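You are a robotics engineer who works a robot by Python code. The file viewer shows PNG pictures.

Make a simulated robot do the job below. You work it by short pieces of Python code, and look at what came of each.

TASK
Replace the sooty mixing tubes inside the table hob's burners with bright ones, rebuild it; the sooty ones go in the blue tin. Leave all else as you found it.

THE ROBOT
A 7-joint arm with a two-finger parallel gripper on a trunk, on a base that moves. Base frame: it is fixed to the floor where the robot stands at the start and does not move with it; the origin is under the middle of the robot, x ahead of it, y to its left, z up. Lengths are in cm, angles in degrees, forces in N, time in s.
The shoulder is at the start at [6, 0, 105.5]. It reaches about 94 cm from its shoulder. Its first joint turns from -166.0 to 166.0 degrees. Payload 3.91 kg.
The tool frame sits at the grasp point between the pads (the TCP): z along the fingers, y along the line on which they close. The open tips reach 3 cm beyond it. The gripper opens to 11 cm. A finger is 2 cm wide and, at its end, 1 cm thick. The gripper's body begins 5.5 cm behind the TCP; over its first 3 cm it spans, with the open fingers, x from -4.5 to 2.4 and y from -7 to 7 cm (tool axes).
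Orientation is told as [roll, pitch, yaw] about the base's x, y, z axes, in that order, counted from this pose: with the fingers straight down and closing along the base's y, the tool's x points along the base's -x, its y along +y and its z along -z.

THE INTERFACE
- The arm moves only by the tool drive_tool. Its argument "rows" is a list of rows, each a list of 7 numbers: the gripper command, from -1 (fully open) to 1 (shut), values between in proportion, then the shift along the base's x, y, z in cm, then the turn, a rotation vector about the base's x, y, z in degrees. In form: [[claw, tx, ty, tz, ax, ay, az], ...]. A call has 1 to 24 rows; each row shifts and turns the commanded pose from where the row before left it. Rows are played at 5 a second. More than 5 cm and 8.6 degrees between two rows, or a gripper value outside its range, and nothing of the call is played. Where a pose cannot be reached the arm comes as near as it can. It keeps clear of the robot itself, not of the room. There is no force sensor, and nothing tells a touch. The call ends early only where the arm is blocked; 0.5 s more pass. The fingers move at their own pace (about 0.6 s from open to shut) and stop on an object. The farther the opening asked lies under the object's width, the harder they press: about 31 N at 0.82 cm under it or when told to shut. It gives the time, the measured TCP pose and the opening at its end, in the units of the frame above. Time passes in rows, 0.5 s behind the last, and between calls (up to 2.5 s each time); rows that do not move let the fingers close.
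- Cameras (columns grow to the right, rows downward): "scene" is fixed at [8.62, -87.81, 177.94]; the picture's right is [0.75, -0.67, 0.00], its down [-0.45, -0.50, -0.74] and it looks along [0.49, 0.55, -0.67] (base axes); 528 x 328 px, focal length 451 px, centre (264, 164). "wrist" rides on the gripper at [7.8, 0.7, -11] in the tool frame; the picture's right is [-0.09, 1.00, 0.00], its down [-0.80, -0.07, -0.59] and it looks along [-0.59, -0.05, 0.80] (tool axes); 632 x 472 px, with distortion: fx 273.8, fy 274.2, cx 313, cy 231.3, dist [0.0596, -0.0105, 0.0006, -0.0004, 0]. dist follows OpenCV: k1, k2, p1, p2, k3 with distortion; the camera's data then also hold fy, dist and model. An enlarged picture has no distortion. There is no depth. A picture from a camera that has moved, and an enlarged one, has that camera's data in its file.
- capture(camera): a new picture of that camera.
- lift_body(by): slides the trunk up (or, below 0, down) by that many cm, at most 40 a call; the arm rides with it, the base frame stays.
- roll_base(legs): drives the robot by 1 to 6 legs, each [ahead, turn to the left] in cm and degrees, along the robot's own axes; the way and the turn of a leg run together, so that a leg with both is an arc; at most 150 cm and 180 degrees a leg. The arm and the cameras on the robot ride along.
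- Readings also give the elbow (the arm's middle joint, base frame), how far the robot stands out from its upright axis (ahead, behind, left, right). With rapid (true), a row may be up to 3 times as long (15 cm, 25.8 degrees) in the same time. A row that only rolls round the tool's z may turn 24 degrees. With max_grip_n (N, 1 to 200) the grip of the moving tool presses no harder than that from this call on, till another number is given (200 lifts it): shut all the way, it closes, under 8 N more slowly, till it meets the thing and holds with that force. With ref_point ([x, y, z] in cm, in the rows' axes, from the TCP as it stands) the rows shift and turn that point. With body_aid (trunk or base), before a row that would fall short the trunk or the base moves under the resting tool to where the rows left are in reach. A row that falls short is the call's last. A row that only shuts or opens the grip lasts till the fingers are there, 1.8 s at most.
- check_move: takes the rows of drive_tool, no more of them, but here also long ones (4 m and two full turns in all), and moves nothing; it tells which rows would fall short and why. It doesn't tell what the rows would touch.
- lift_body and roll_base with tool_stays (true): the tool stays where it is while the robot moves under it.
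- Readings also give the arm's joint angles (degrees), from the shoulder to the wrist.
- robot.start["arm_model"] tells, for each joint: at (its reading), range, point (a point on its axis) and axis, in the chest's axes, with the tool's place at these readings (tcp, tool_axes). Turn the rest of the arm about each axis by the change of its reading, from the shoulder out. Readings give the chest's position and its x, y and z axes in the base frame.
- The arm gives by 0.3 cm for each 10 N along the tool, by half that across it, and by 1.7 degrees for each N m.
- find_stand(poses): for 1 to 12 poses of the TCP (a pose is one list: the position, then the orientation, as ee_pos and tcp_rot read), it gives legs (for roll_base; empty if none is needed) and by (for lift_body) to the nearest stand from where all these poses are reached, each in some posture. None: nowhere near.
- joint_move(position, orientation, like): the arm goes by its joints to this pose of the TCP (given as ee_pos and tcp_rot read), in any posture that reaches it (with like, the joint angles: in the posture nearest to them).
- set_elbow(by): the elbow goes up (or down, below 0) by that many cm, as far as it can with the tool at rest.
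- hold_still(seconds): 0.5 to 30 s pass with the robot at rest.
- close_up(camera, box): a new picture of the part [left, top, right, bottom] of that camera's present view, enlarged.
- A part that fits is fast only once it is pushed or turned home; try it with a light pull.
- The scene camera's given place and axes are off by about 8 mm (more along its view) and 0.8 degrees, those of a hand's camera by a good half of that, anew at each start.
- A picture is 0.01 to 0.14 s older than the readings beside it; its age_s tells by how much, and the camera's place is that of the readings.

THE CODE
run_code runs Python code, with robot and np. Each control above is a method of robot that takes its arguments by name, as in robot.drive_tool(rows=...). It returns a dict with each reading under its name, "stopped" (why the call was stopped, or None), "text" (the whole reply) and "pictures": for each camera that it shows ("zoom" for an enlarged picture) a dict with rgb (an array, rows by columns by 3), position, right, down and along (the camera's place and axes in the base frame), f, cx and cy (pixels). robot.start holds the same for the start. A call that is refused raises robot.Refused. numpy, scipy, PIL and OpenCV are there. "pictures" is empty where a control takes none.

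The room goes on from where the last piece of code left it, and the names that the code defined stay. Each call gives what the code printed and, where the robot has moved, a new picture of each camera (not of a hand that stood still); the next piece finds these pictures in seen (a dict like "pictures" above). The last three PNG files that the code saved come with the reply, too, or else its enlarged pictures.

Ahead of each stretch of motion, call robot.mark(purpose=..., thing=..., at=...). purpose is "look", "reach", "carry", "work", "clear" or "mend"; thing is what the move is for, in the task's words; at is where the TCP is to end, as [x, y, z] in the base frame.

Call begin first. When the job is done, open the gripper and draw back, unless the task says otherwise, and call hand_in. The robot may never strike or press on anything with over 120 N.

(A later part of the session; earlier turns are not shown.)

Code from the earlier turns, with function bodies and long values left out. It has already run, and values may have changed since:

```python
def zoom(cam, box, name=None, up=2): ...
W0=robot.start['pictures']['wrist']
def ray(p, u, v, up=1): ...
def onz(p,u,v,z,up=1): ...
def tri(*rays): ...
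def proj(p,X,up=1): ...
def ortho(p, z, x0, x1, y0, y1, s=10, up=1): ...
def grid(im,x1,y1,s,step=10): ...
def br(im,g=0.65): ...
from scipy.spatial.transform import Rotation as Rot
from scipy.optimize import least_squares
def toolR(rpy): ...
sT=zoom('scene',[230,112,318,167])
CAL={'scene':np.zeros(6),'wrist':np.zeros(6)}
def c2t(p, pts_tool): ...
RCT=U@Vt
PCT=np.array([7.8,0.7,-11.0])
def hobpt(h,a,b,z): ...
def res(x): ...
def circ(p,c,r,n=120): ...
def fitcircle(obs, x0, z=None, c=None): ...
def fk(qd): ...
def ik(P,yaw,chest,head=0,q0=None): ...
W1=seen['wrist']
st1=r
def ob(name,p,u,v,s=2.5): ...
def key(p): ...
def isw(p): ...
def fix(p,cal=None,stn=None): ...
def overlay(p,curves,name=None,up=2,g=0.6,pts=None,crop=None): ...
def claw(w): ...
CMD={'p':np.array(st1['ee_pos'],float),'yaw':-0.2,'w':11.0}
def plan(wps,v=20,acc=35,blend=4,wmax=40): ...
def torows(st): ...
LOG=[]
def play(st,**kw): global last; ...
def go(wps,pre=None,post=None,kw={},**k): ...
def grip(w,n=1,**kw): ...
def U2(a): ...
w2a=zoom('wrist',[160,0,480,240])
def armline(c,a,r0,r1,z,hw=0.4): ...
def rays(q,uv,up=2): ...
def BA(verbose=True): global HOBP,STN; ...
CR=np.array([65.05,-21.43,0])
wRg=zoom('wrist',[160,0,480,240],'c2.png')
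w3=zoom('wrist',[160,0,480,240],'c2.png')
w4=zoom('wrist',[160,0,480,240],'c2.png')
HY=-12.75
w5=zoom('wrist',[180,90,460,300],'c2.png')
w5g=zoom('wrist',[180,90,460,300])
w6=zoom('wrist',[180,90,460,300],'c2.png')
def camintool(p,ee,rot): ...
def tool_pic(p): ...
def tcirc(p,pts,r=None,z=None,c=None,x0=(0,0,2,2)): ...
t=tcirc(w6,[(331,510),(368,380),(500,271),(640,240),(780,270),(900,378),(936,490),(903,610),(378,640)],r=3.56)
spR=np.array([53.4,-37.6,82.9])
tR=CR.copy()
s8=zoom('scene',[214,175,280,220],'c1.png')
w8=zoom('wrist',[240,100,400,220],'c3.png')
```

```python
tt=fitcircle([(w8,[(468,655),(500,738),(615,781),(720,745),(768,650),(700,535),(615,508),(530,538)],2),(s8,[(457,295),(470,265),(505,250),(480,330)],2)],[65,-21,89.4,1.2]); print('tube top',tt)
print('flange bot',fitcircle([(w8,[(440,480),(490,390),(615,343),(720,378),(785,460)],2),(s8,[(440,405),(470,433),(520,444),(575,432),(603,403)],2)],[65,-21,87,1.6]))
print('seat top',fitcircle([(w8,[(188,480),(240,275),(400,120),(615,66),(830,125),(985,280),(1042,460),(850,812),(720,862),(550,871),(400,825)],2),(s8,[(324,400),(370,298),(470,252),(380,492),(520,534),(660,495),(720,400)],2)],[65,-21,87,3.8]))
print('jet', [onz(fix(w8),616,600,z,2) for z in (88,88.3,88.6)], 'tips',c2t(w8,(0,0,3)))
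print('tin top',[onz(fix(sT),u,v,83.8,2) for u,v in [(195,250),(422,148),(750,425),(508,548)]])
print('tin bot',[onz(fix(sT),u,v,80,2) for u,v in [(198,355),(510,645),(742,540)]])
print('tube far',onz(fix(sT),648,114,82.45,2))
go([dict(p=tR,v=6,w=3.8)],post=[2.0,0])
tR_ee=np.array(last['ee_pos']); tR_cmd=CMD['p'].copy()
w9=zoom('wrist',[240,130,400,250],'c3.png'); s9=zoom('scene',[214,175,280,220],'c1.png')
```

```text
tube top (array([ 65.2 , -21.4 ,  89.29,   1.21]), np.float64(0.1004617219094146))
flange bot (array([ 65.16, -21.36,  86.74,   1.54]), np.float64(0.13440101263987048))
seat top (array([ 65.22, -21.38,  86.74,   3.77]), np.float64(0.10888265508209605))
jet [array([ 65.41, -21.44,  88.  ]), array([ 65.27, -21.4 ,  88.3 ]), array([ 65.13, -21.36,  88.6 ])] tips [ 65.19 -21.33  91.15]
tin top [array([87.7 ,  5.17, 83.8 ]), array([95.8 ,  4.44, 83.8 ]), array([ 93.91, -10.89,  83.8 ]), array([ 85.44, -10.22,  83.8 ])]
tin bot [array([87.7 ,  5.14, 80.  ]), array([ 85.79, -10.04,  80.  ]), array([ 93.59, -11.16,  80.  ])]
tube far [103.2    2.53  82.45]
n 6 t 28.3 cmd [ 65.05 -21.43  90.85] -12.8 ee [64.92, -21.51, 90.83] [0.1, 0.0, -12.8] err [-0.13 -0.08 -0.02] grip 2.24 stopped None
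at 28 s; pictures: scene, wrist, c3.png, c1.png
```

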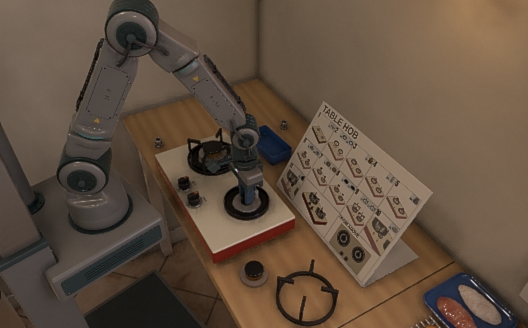

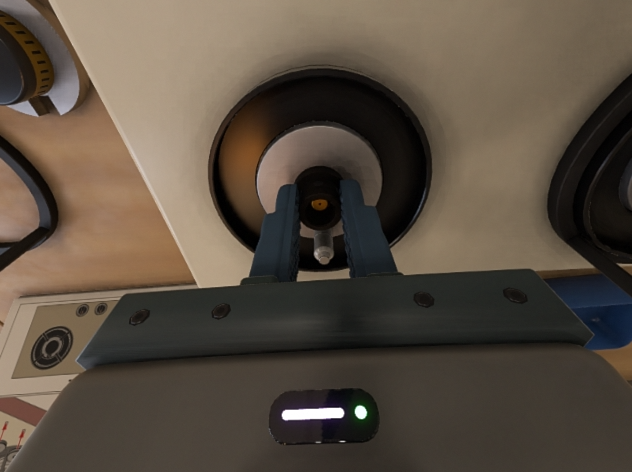

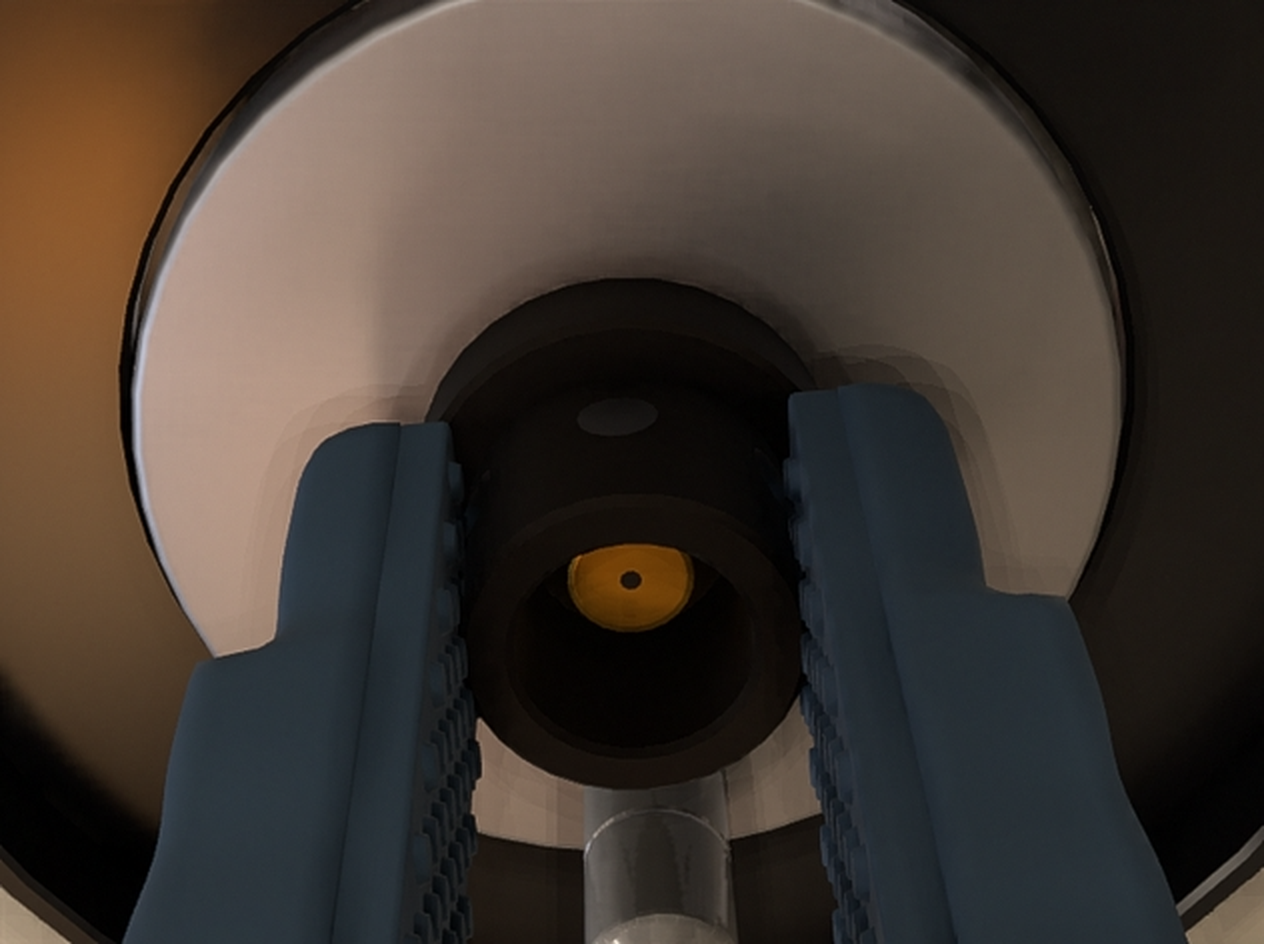

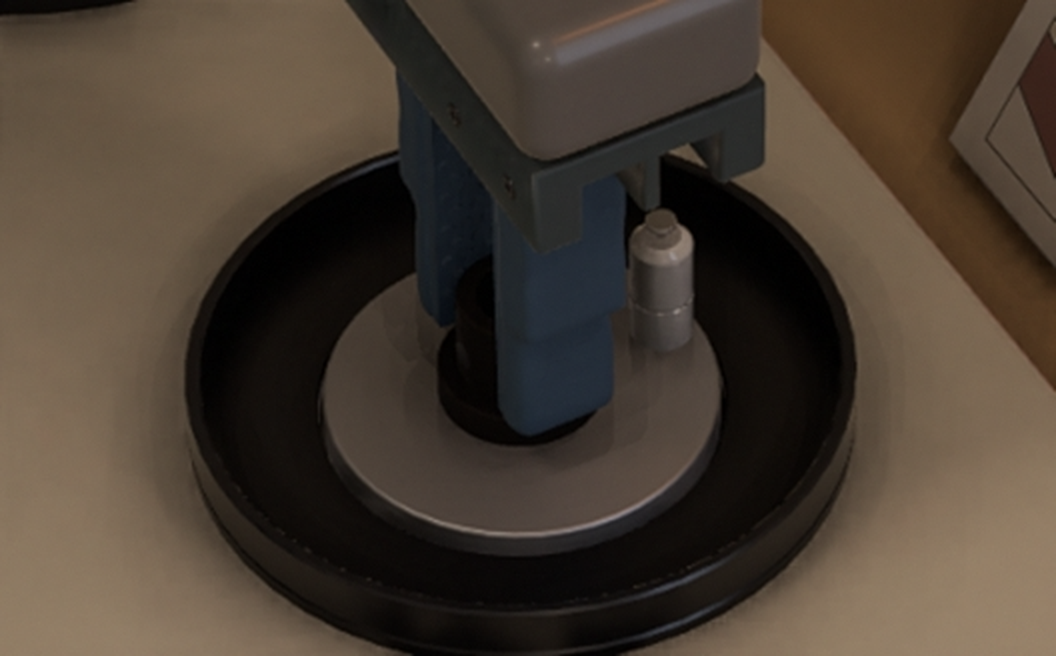

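```python
tin1=np.array([90.3,-5.6,84.3])
robot.mark(purpose='carry',thing='sooty mixing tube of the right burner',at=tin1.tolist())
go([dict(p=tR_cmd+[0,0,2.2],b=0,v=5),dict(p=tR_cmd+[0,0,8],b=4,v=14),dict(p=tin1+[0,0,13],b=6,yaw=-8),dict(p=tin1+[0,0,4.5],v=14)])
s10=zoom('scene',[214,175,280,220],'c1.png'); w10=zoom('wrist',[140,60,500,330],'c2.png'); s10b=zoom('scene',[230,112,318,167],'c3.png')
```

```text
n 17 t 32.2 cmd [90.3 -5.6 88.8] -8.0 ee [90.25, -5.55, 88.85] [0.2, -0.2, -8.2] err [-0.05  0.05  0.05] grip 2.24 stopped None
at 32 s; pictures: scene, wrist, c1.png, c2.png, c3.png
```

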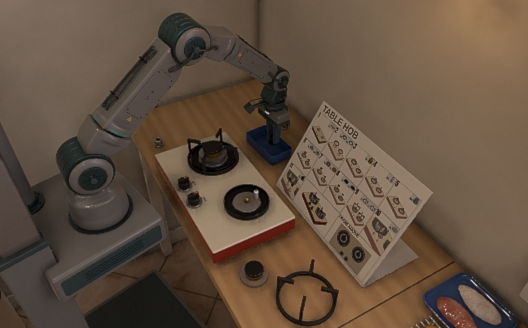

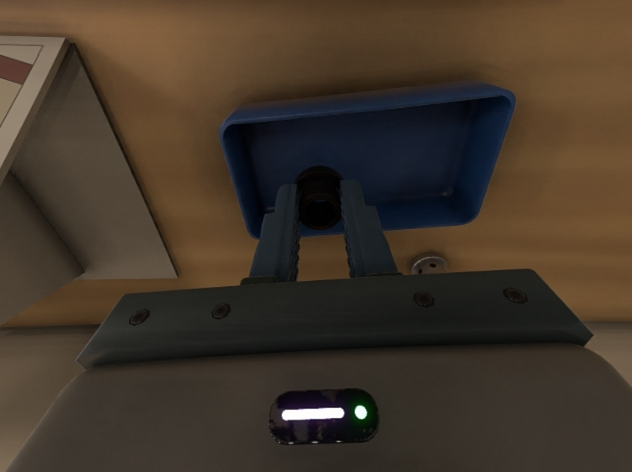

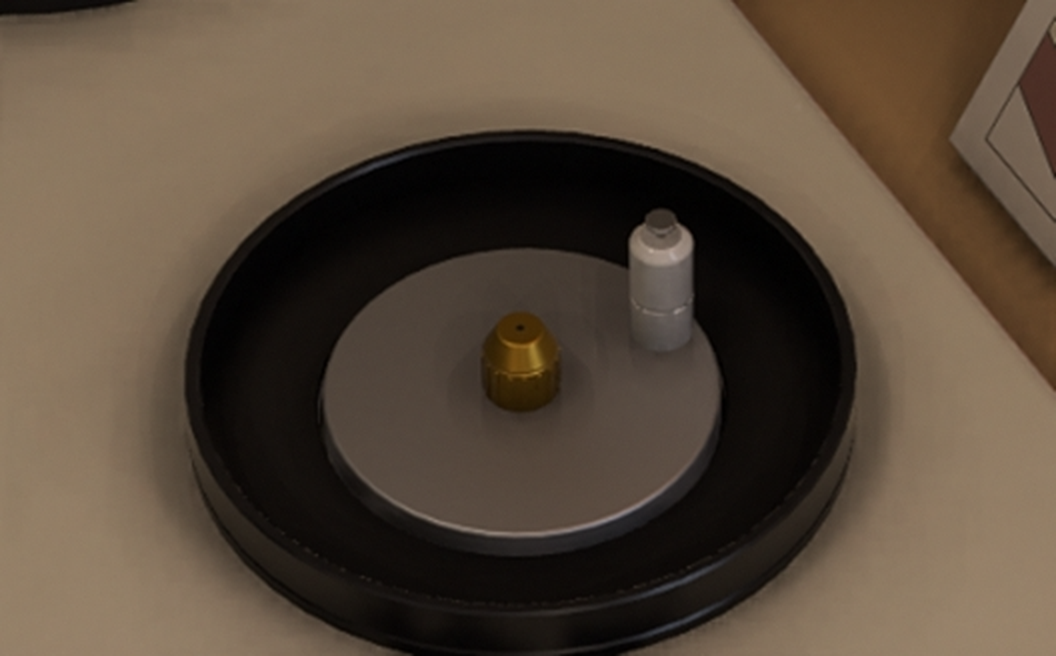

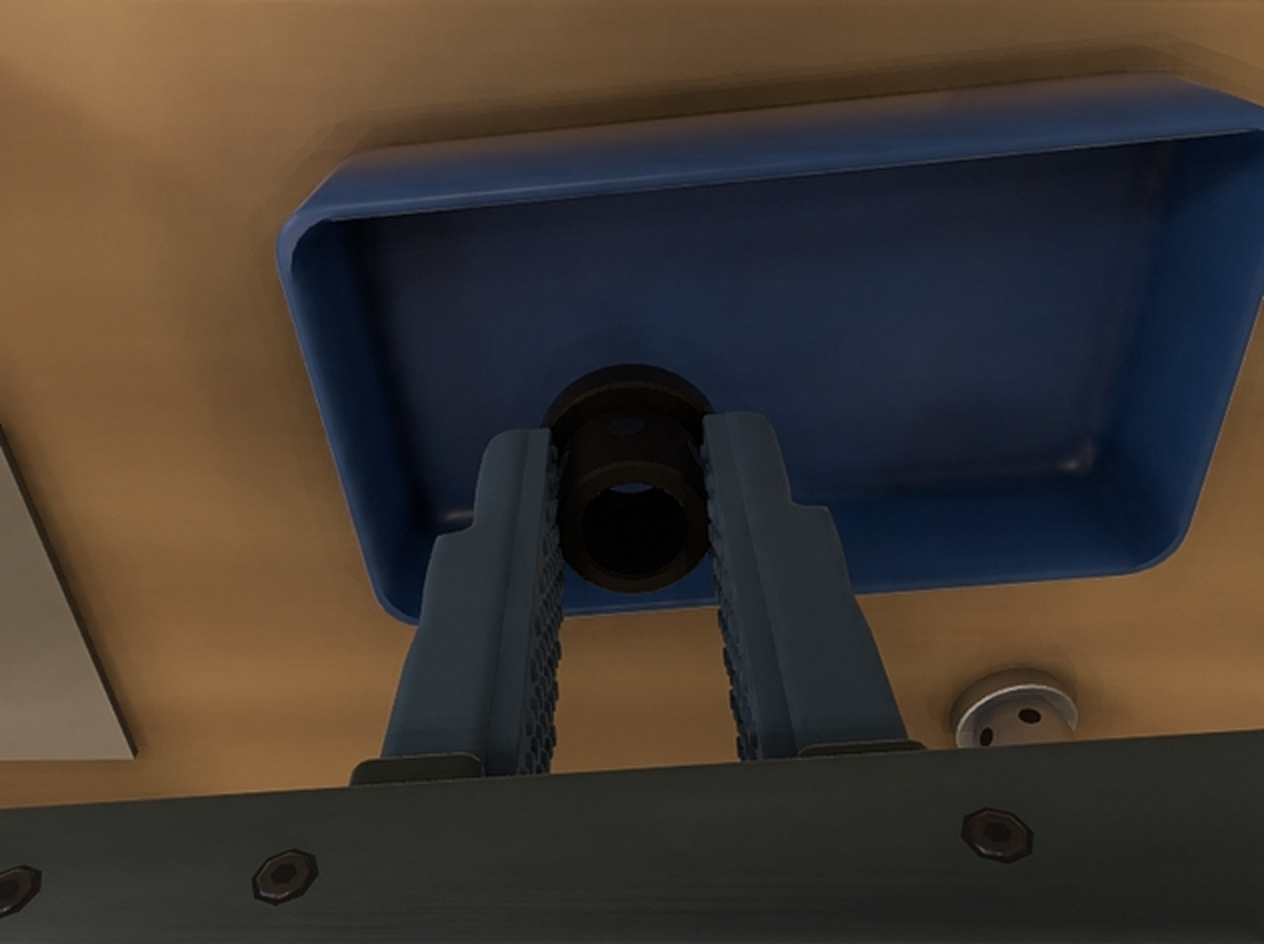

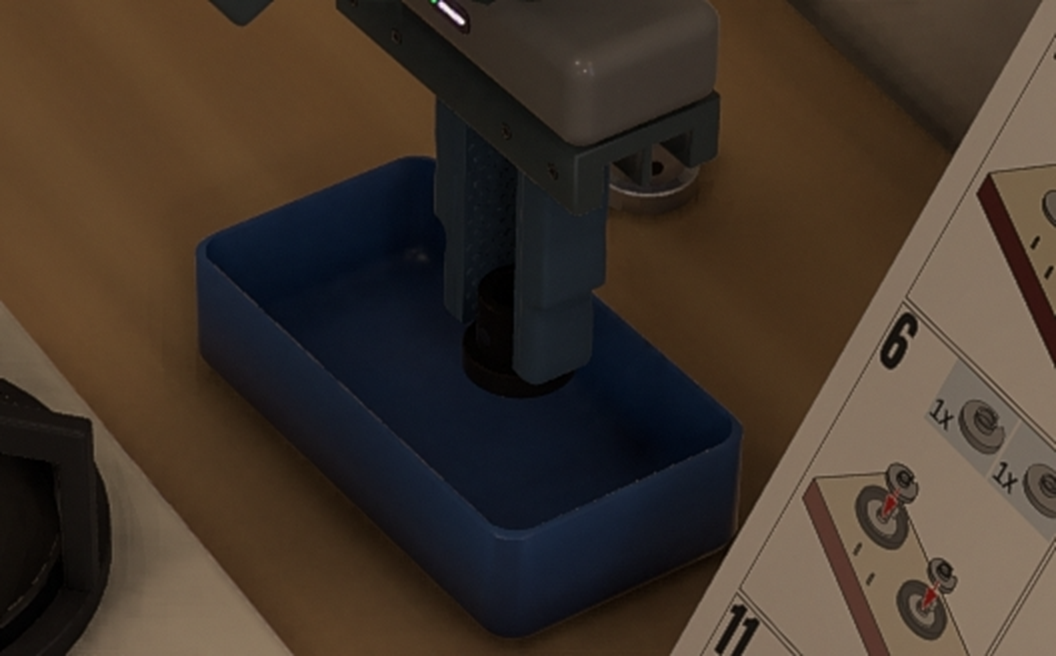

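```python
W10=seen['wrist']; f10=fix(w10)
print('tin rim',[onz(fix(W10),u,v,83.8) for u,v in [(218,123),(519,89),(476,224),(250,240)]])
print('far tube foot',fitcircle([(w10,[(953,705),(975,682),(1020,668),(1055,675),(1075,695)],2),(sT,[(594,185),(615,206),(648,213),(680,205),(699,183)],2)],[103,2.5,80,1.55]))
print('wall foot',[onz(fix(W10),u,v,80) for u,v in [(5,331),(98,325),(560,316),(630,313)]],[onz(fix(sT),u,v,80,2) for u,v in [(790,5),(945,160)]])
print('jet top',tri(ray(fix(s10),520,327,2),ray(fix(w8),616,600,2),ray(fix(w9),631,580,2)))
go([dict(p=tin1+[0,0,1],v=8,b=0),dict(p=tin1,v=3)])
w11=zoom('wrist',[240,130,400,250],'c3.png')
```

```text
tin rim [array([ 85.72, -10.09,  83.8 ]), array([87.81,  5.44, 83.8 ]), array([96.15,  4.42, 83.8 ]), array([ 93.82, -11.4 ,  83.8 ])]
far tube foot (array([103.28,   2.53,  80.01,   1.62]), np.float64(0.09452397814513414))
wall foot [array([102.39, -44.06,  80.  ]), array([104.1 , -34.06,  80.  ]), array([114.72,  16.63,  80.  ]), array([115.6 ,  23.43,  80.  ])] [array([112.98,   6.01,  80.  ]), array([110.68,  -2.82,  80.  ])]
jet top (array([ 65.07, -21.43,  88.48]), [0.05, 0.12, 0.09])
n 5 t 33.5 cmd [90.3 -5.6 84.3] -8.0 ee [90.27, -5.59, 84.49] [0.2, -0.2, -8.2] err [-0.03  0.01  0.19] grip 2.24 stopped None
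at 33 s; pictures: scene, wrist, c3.png
```

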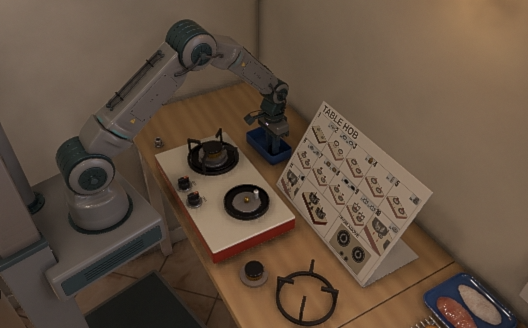

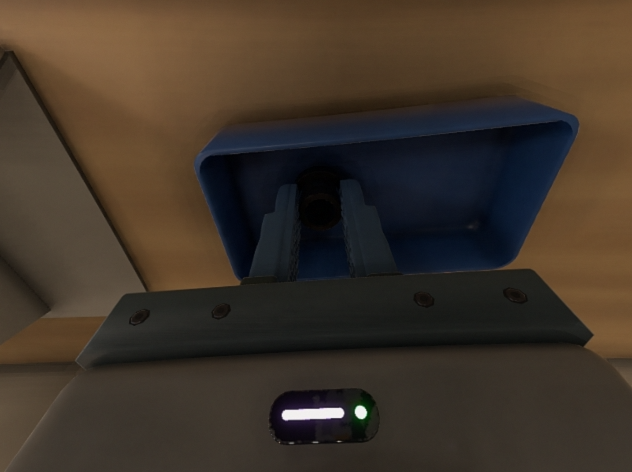

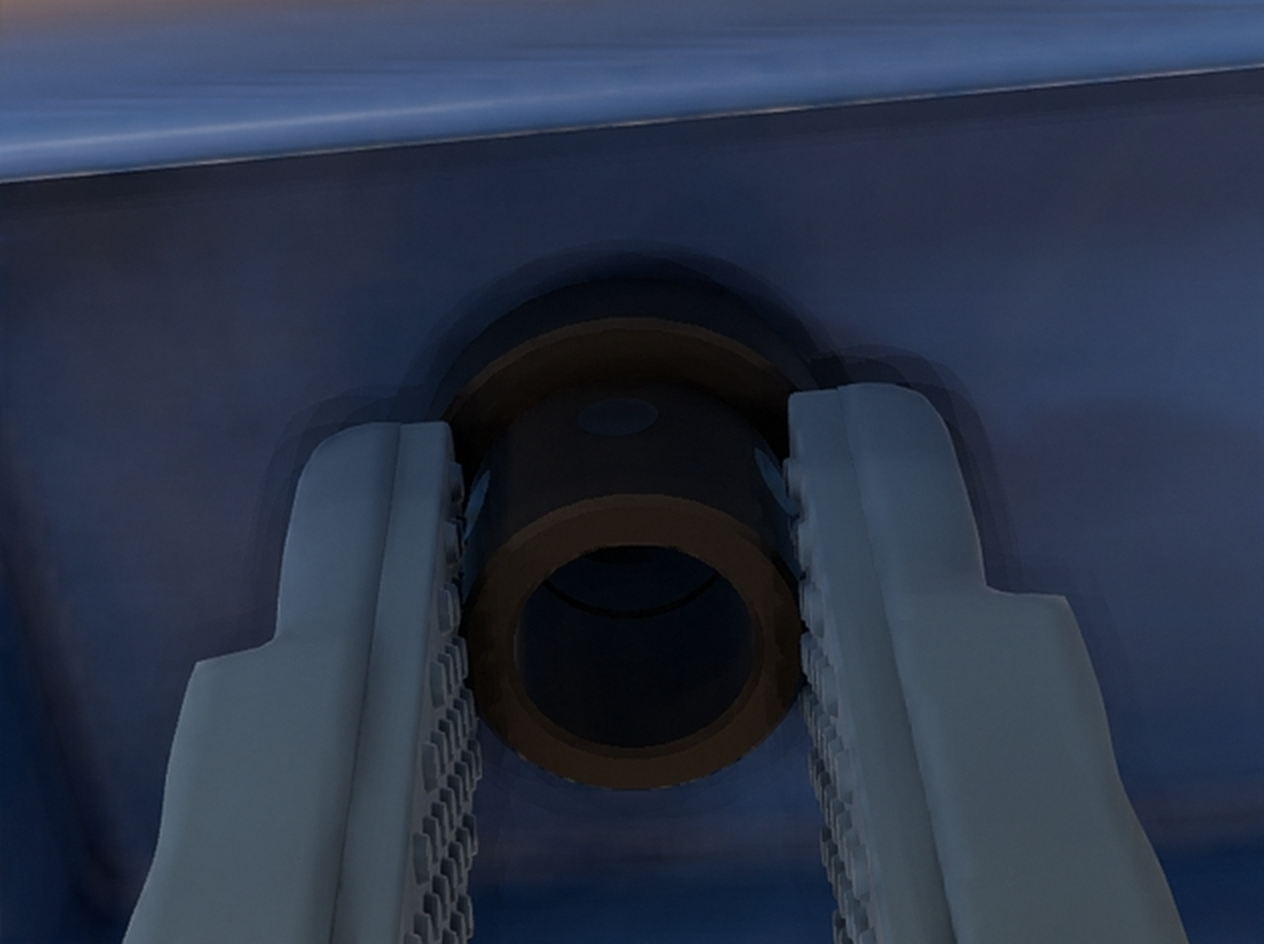

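```python
n1=np.array([103.2,2.53,84.1])
wps=[dict(p=tin1+[0,0,3],b=0,v=12),dict(p=tin1+[0,0,7.5],b=4),dict(p=n1+[0,0,7],b=3.5,yaw=HY,w=4.2),dict(p=n1+[0,0,2],b=0,v=10),dict(p=n1,v=5)]
w_=CMD['w']; CMD['w']=3.8; chk=robot.check_move(rows=torows(plan(wps))); CMD['w']=w_; print(chk['text'])
assert 'every row' in chk['text']
robot.mark(purpose='clear',thing='sooty mixing tube of the right burner',at=(tin1+[0,0,5]).tolist())
grip(3.8,1)
robot.mark(purpose='reach',thing='bright mixing tube behind the tin',at=n1.tolist())
go(wps); print(last['text'])
w12=zoom('wrist',[240,130,400,250],'c3.png'); s12=zoom('scene',[230,100,330,167],'c1.png')
```

```text
every row is in reach
n 1 t 34.0 cmd [90.3 -5.6 84.3] -8.0 ee [90.19, -5.47, 84.28] [-0.3, 0.0, -8.2] err [-0.11  0.13 -0.02] grip 3.83 stopped None
n 14 t 37.2 cmd [103.2    2.53  84.1 ] -12.8 ee [103.18, 2.63, 84.16] [0.1, -0.2, -12.9] err [-0.02  0.1   0.06] grip 4.21 stopped None
t: 37.2
ee_pos: [103.18, 2.63, 84.16]
tcp_rot: [0.1, -0.2, -12.9]
grip_width: 4.21
joint angles: [-0.9, 68.6, 4.0, 46.1, -4.1, 65.2, 16.7]
elbow: [69.89, 0.69, 115.66]
joints allow a turn about the tool's z of: [170.0, -200.0]
trunk travel left (down, up): [-50.0, 11.0]
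robot x, y, heading: [26.7, 0.05, -0.3]
stands out: [80.9, 25.0, 25.8, 25.8]
chest position: [27.04, -0.03, 105.52]
chest axes: [[1.0, -0.0034, -0.0001], [0.0034, 1.0, -0.0001], [0.0001, 0.0001, 1.0]]
at 37 s; pictures: scene, wrist, c3.png, c1.png
```

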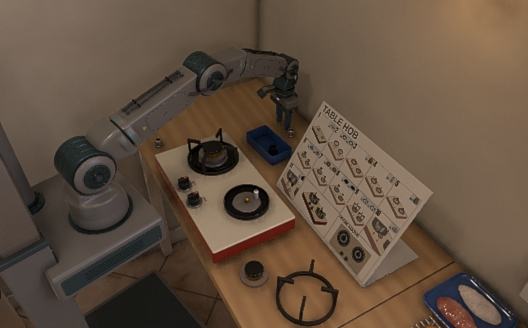

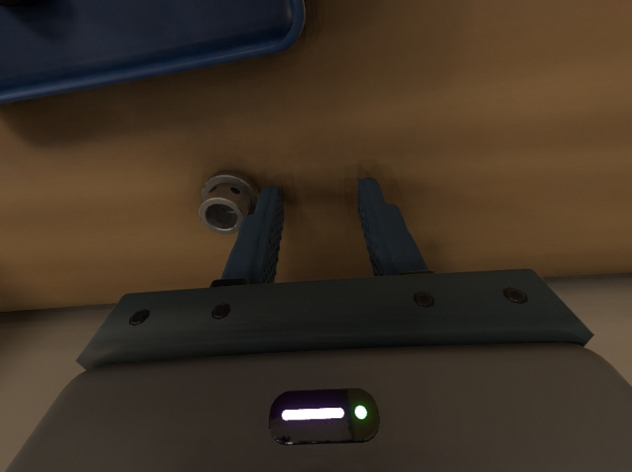

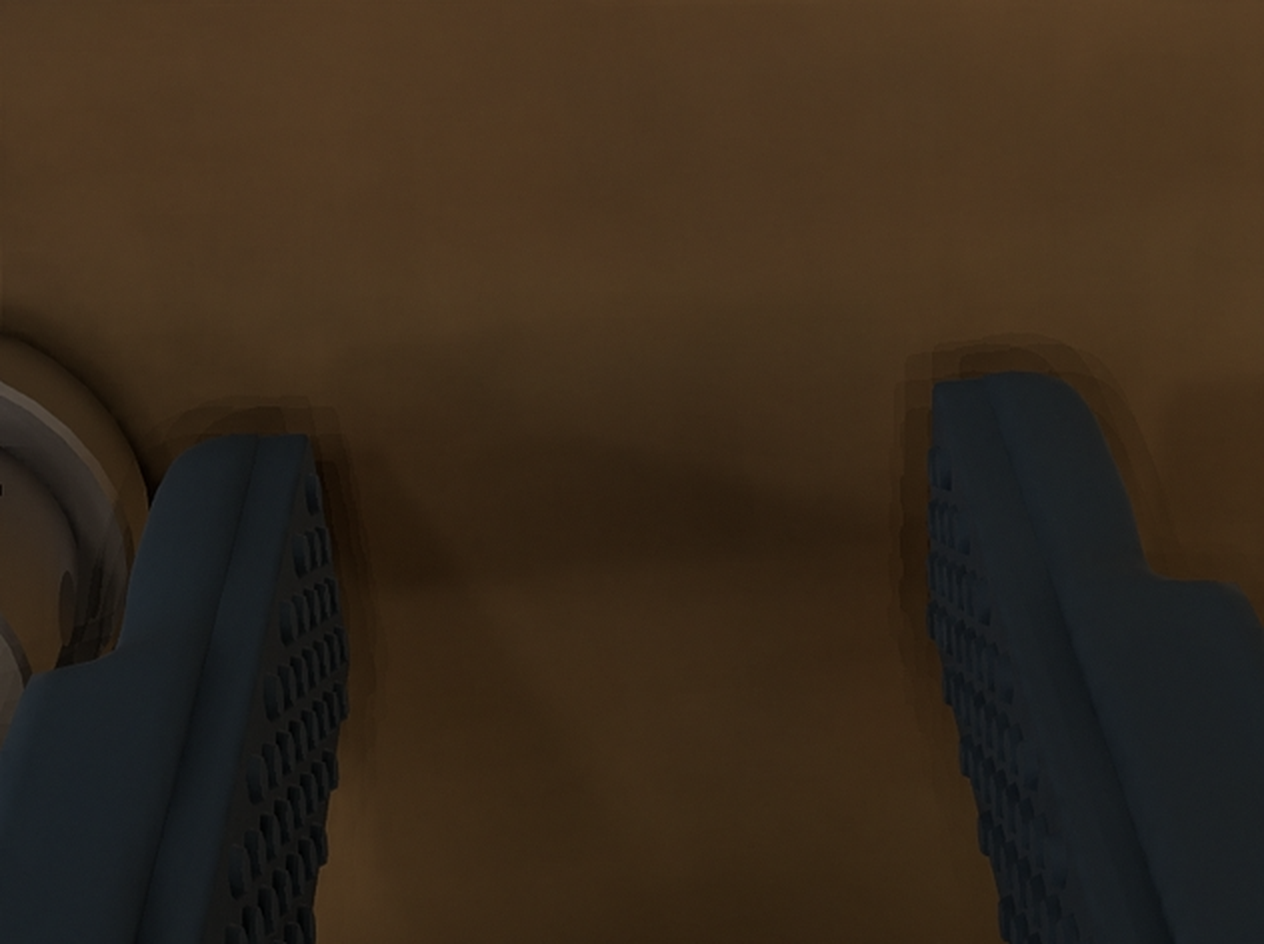

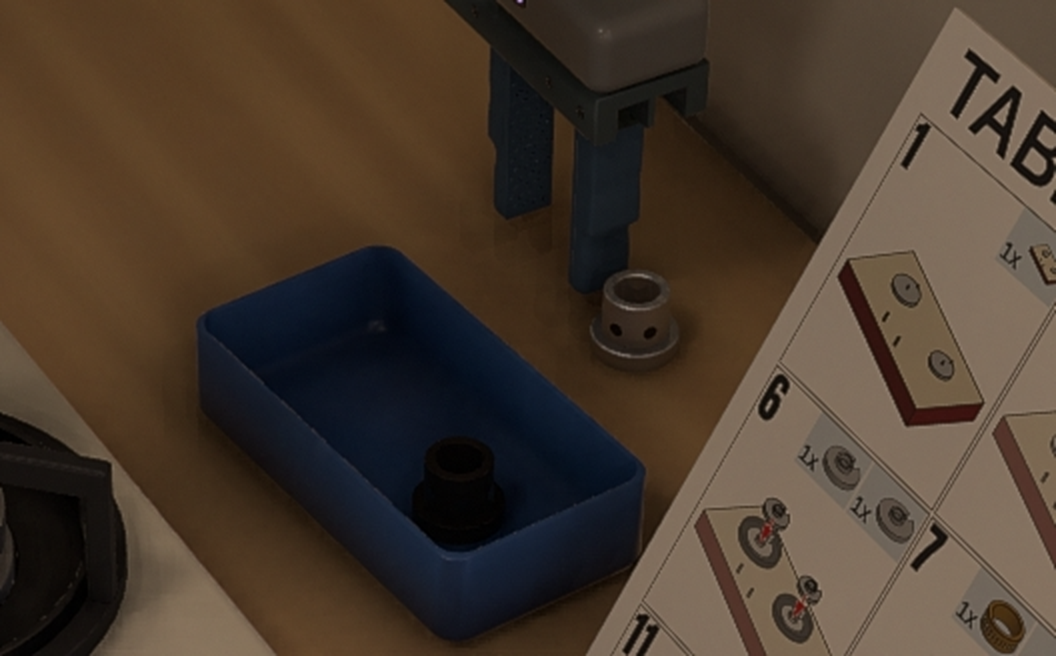

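```python
w12b=zoom('wrist',[170,150,300,247],'c1.png'); s12b=zoom('scene',[266,112,316,145],'c2.png')
print(onz(fix(s12),636,288,82.5,2))
```

```text
[101.74  -2.43  82.5 ]
at 37 s; pictures: c1.png, c2.png
```

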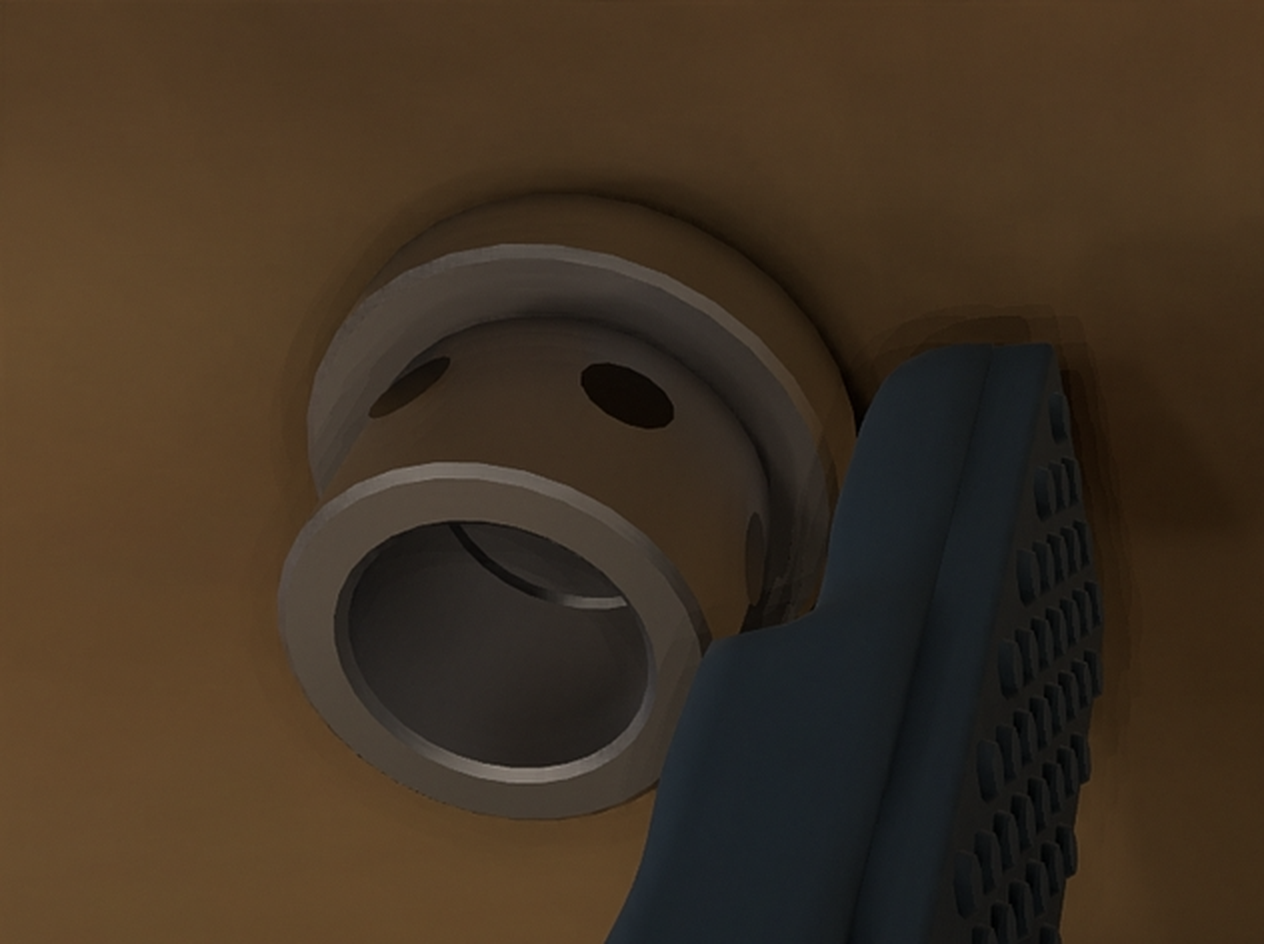

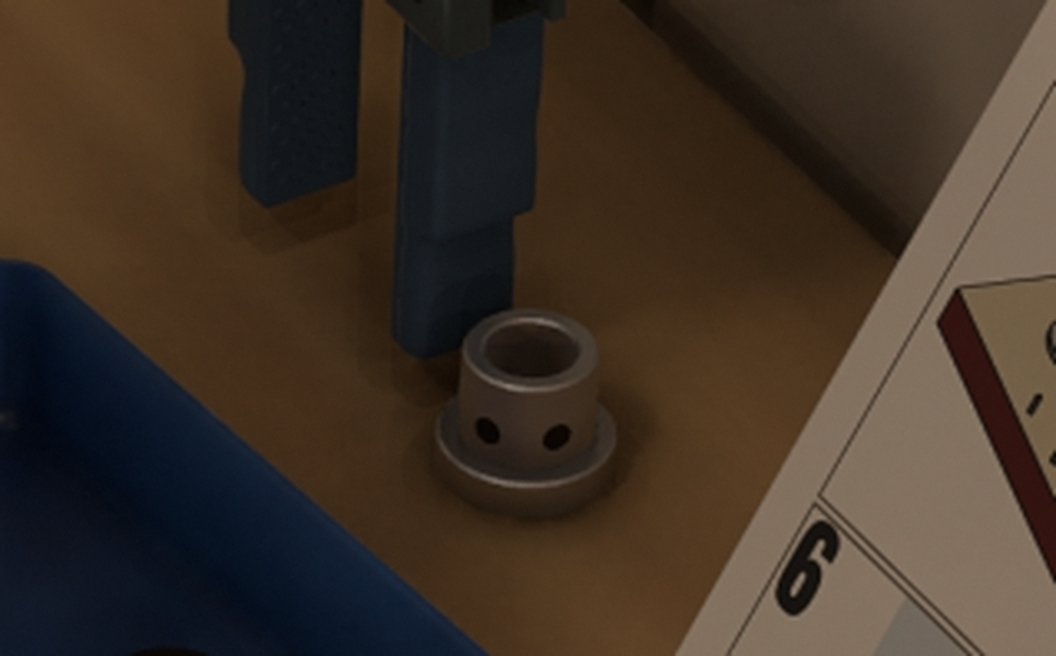

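```python
c=fitcircle([(w12b,[(334,635),(365,555),(450,520),(560,545),(635,610),(654,680),(615,755),(525,783),(420,752),(355,695)],2),(s12b,[(482,350),(500,323),(532,316),(565,324),(581,348),(562,372),(530,378),(498,370)],2)],[101.7,-2.4,82.5,0.85]); print(c)
print(tcirc(w12b,[(334,635),(365,555),(450,520),(560,545),(635,610),(654,680),(615,755),(525,783),(420,752),(355,695)],z=84.16-82.55))
print('ref sooty in hand',tcirc(w11,[(514,650),(545,578),(635,545),(725,575),(764,650),(730,725),(638,757),(545,727)],r=c[0][3]), 'outer',tcirc(w11,[(468,650),(500,740),(636,790),(765,745),(804,650)],r=1.17))
n1=np.array([c[0][0],c[0][1],84.1])-0.1*U2(HY)
robot.mark(purpose='mend',thing='bright mixing tube behind the tin',at=n1.tolist())
go([dict(p=CMD['p']+[0,0,4.2],b=2,v=10),dict(p=n1+[0,0,4.2],b=2,v=10),dict(p=n1,v=6)])
w13=zoom('wrist',[240,130,400,250],'c3.png')
```

```text
(array([101.87,  -2.55,  82.51,   0.88]), np.float64(0.14564560188960052))
(array([ 0.03, -5.28,  1.61,  0.86]), np.float64(0.01))
ref sooty in hand (array([-0.48,  0.  ,  2.06,  0.88]), np.float64(0.018)) outer (array([-0.43, -0.01,  1.97,  1.17]), np.float64(0.025))
n 9 t 39.5 cmd [101.77  -2.52  84.1 ] -12.8 ee [101.75, -2.32, 84.19] [0.1, -0.2, -12.9] err [-0.02  0.2   0.09] grip 4.21 stopped None
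at 39 s; pictures: scene, wrist, c3.png
```

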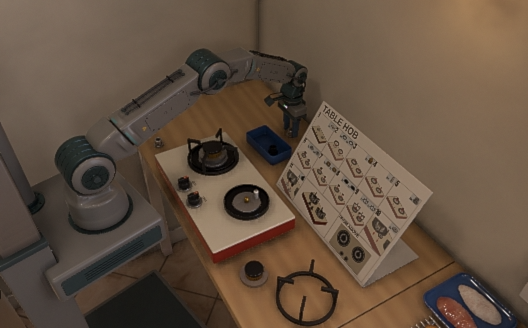

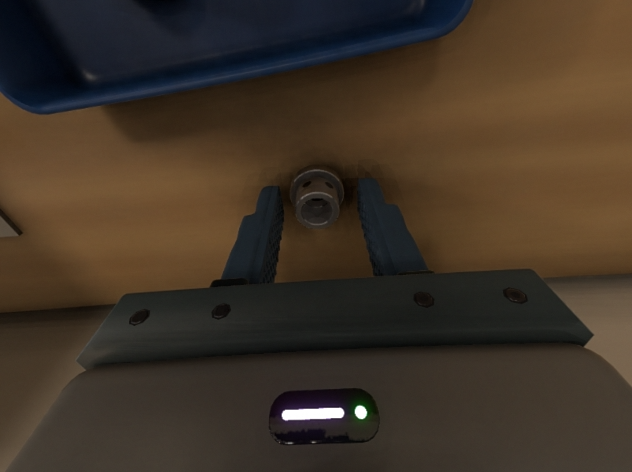

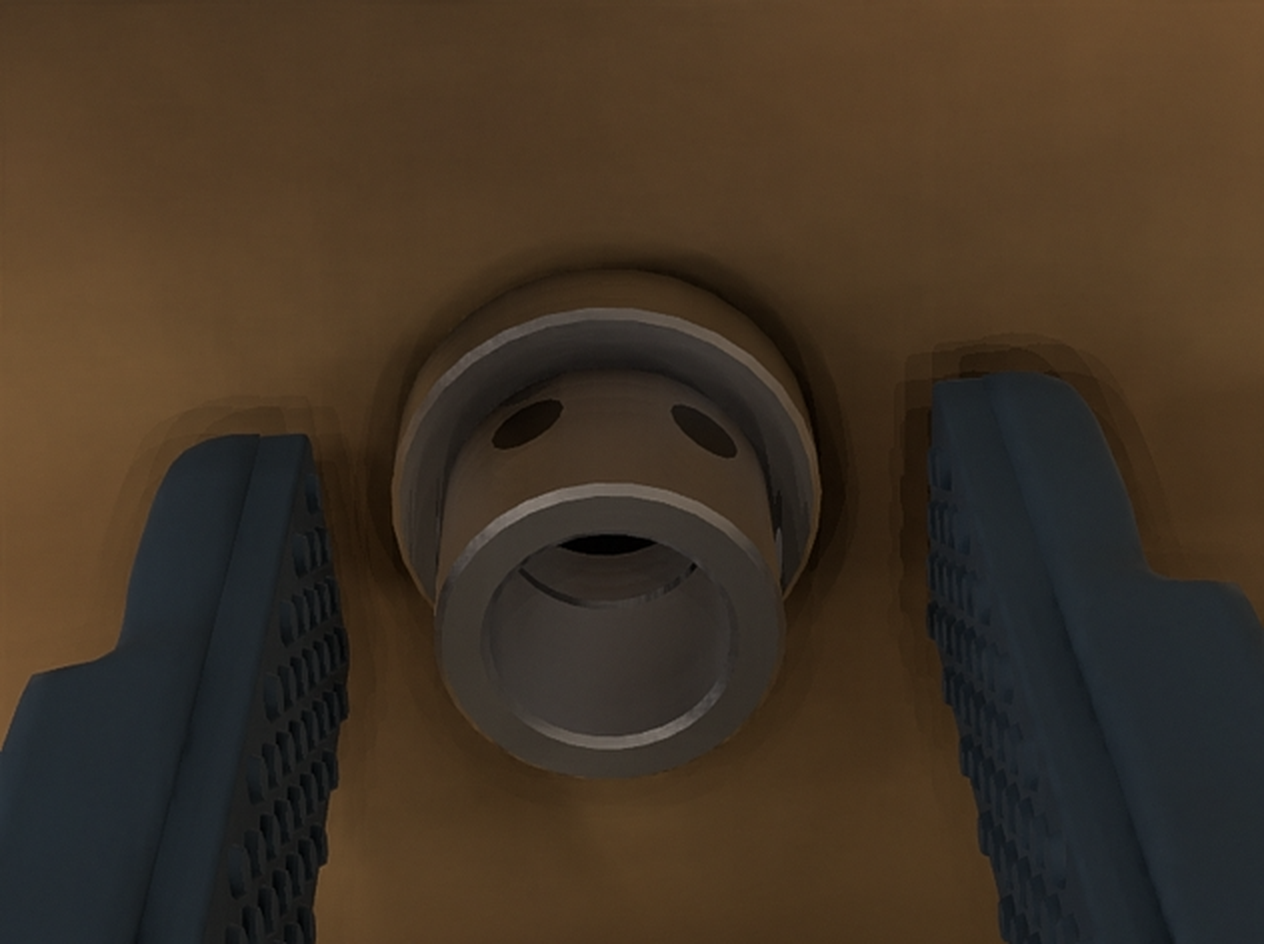

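```python
robot.mark(purpose='reach',thing='bright mixing tube behind the tin',at=n1.tolist())
play([np.r_[CMD['p'],HY,w] for w in (2.8,1.8,0)])
w14=zoom('wrist',[240,130,400,250],'c3.png')
```

```text
n 3 t 40.5 cmd [101.77  -2.52  84.1 ] -12.8 ee [101.79, -2.31, 84.18] [0.1, -0.2, -12.9] err [0.02 0.21 0.08] grip 2.26 stopped None
at 41 s; pictures: scene, wrist, c3.png
```

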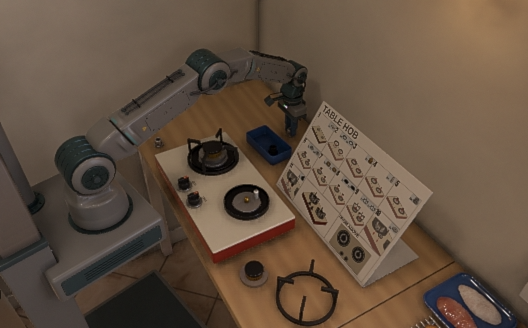

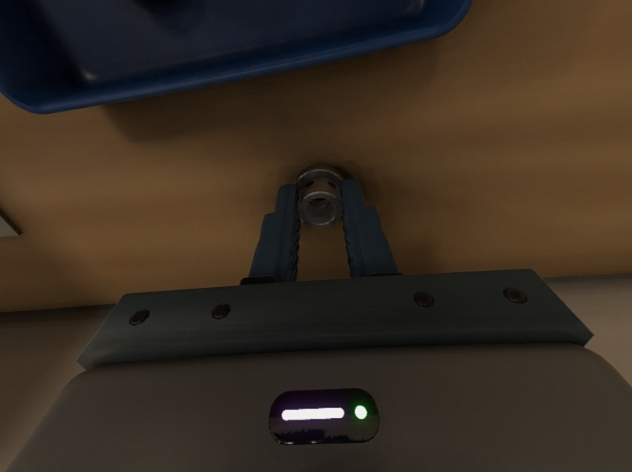

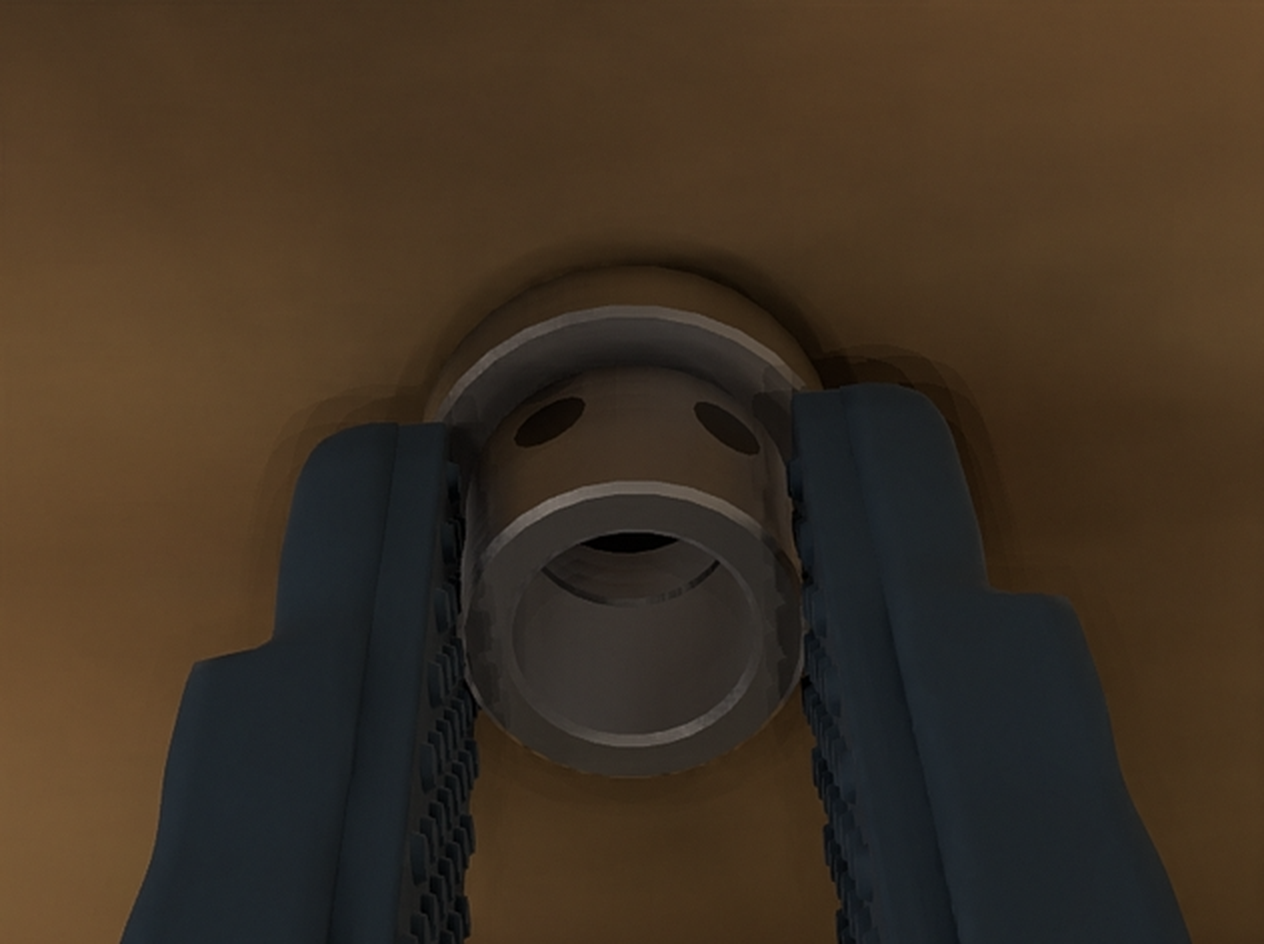

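```python
robot.mark(purpose='carry',thing='bright mixing tube, to the right burner',at=(tR+[0,0,0.1]).tolist())
p0=CMD['p'].copy()
wps=[dict(p=p0+[0,0,2],b=0,v=8),dict(p=p0+[0,0,9],b=5),dict(p=[84,-9,98],b=8),dict(p=tR+[0,0,8],b=4),dict(p=tR+[0,0,2.7],v=10)]
chk=robot.check_move(rows=torows(plan(wps))); print(chk['text']); assert 'every row' in chk['text']
go(wps)
w15=zoom('wrist',[240,100,400,220],'c3.png'); s15=zoom('scene',[214,175,280,220],'c1.png')
```

```text
every row is in reach
n 18 t 44.6 cmd [ 65.05 -21.43  93.55] -12.8 ee [65.04, -21.35, 93.62] [-0.2, 0.2, -12.9] err [-0.01  0.08  0.07] grip 2.26 stopped None
at 45 s; pictures: scene, wrist, c3.png, c1.png
```

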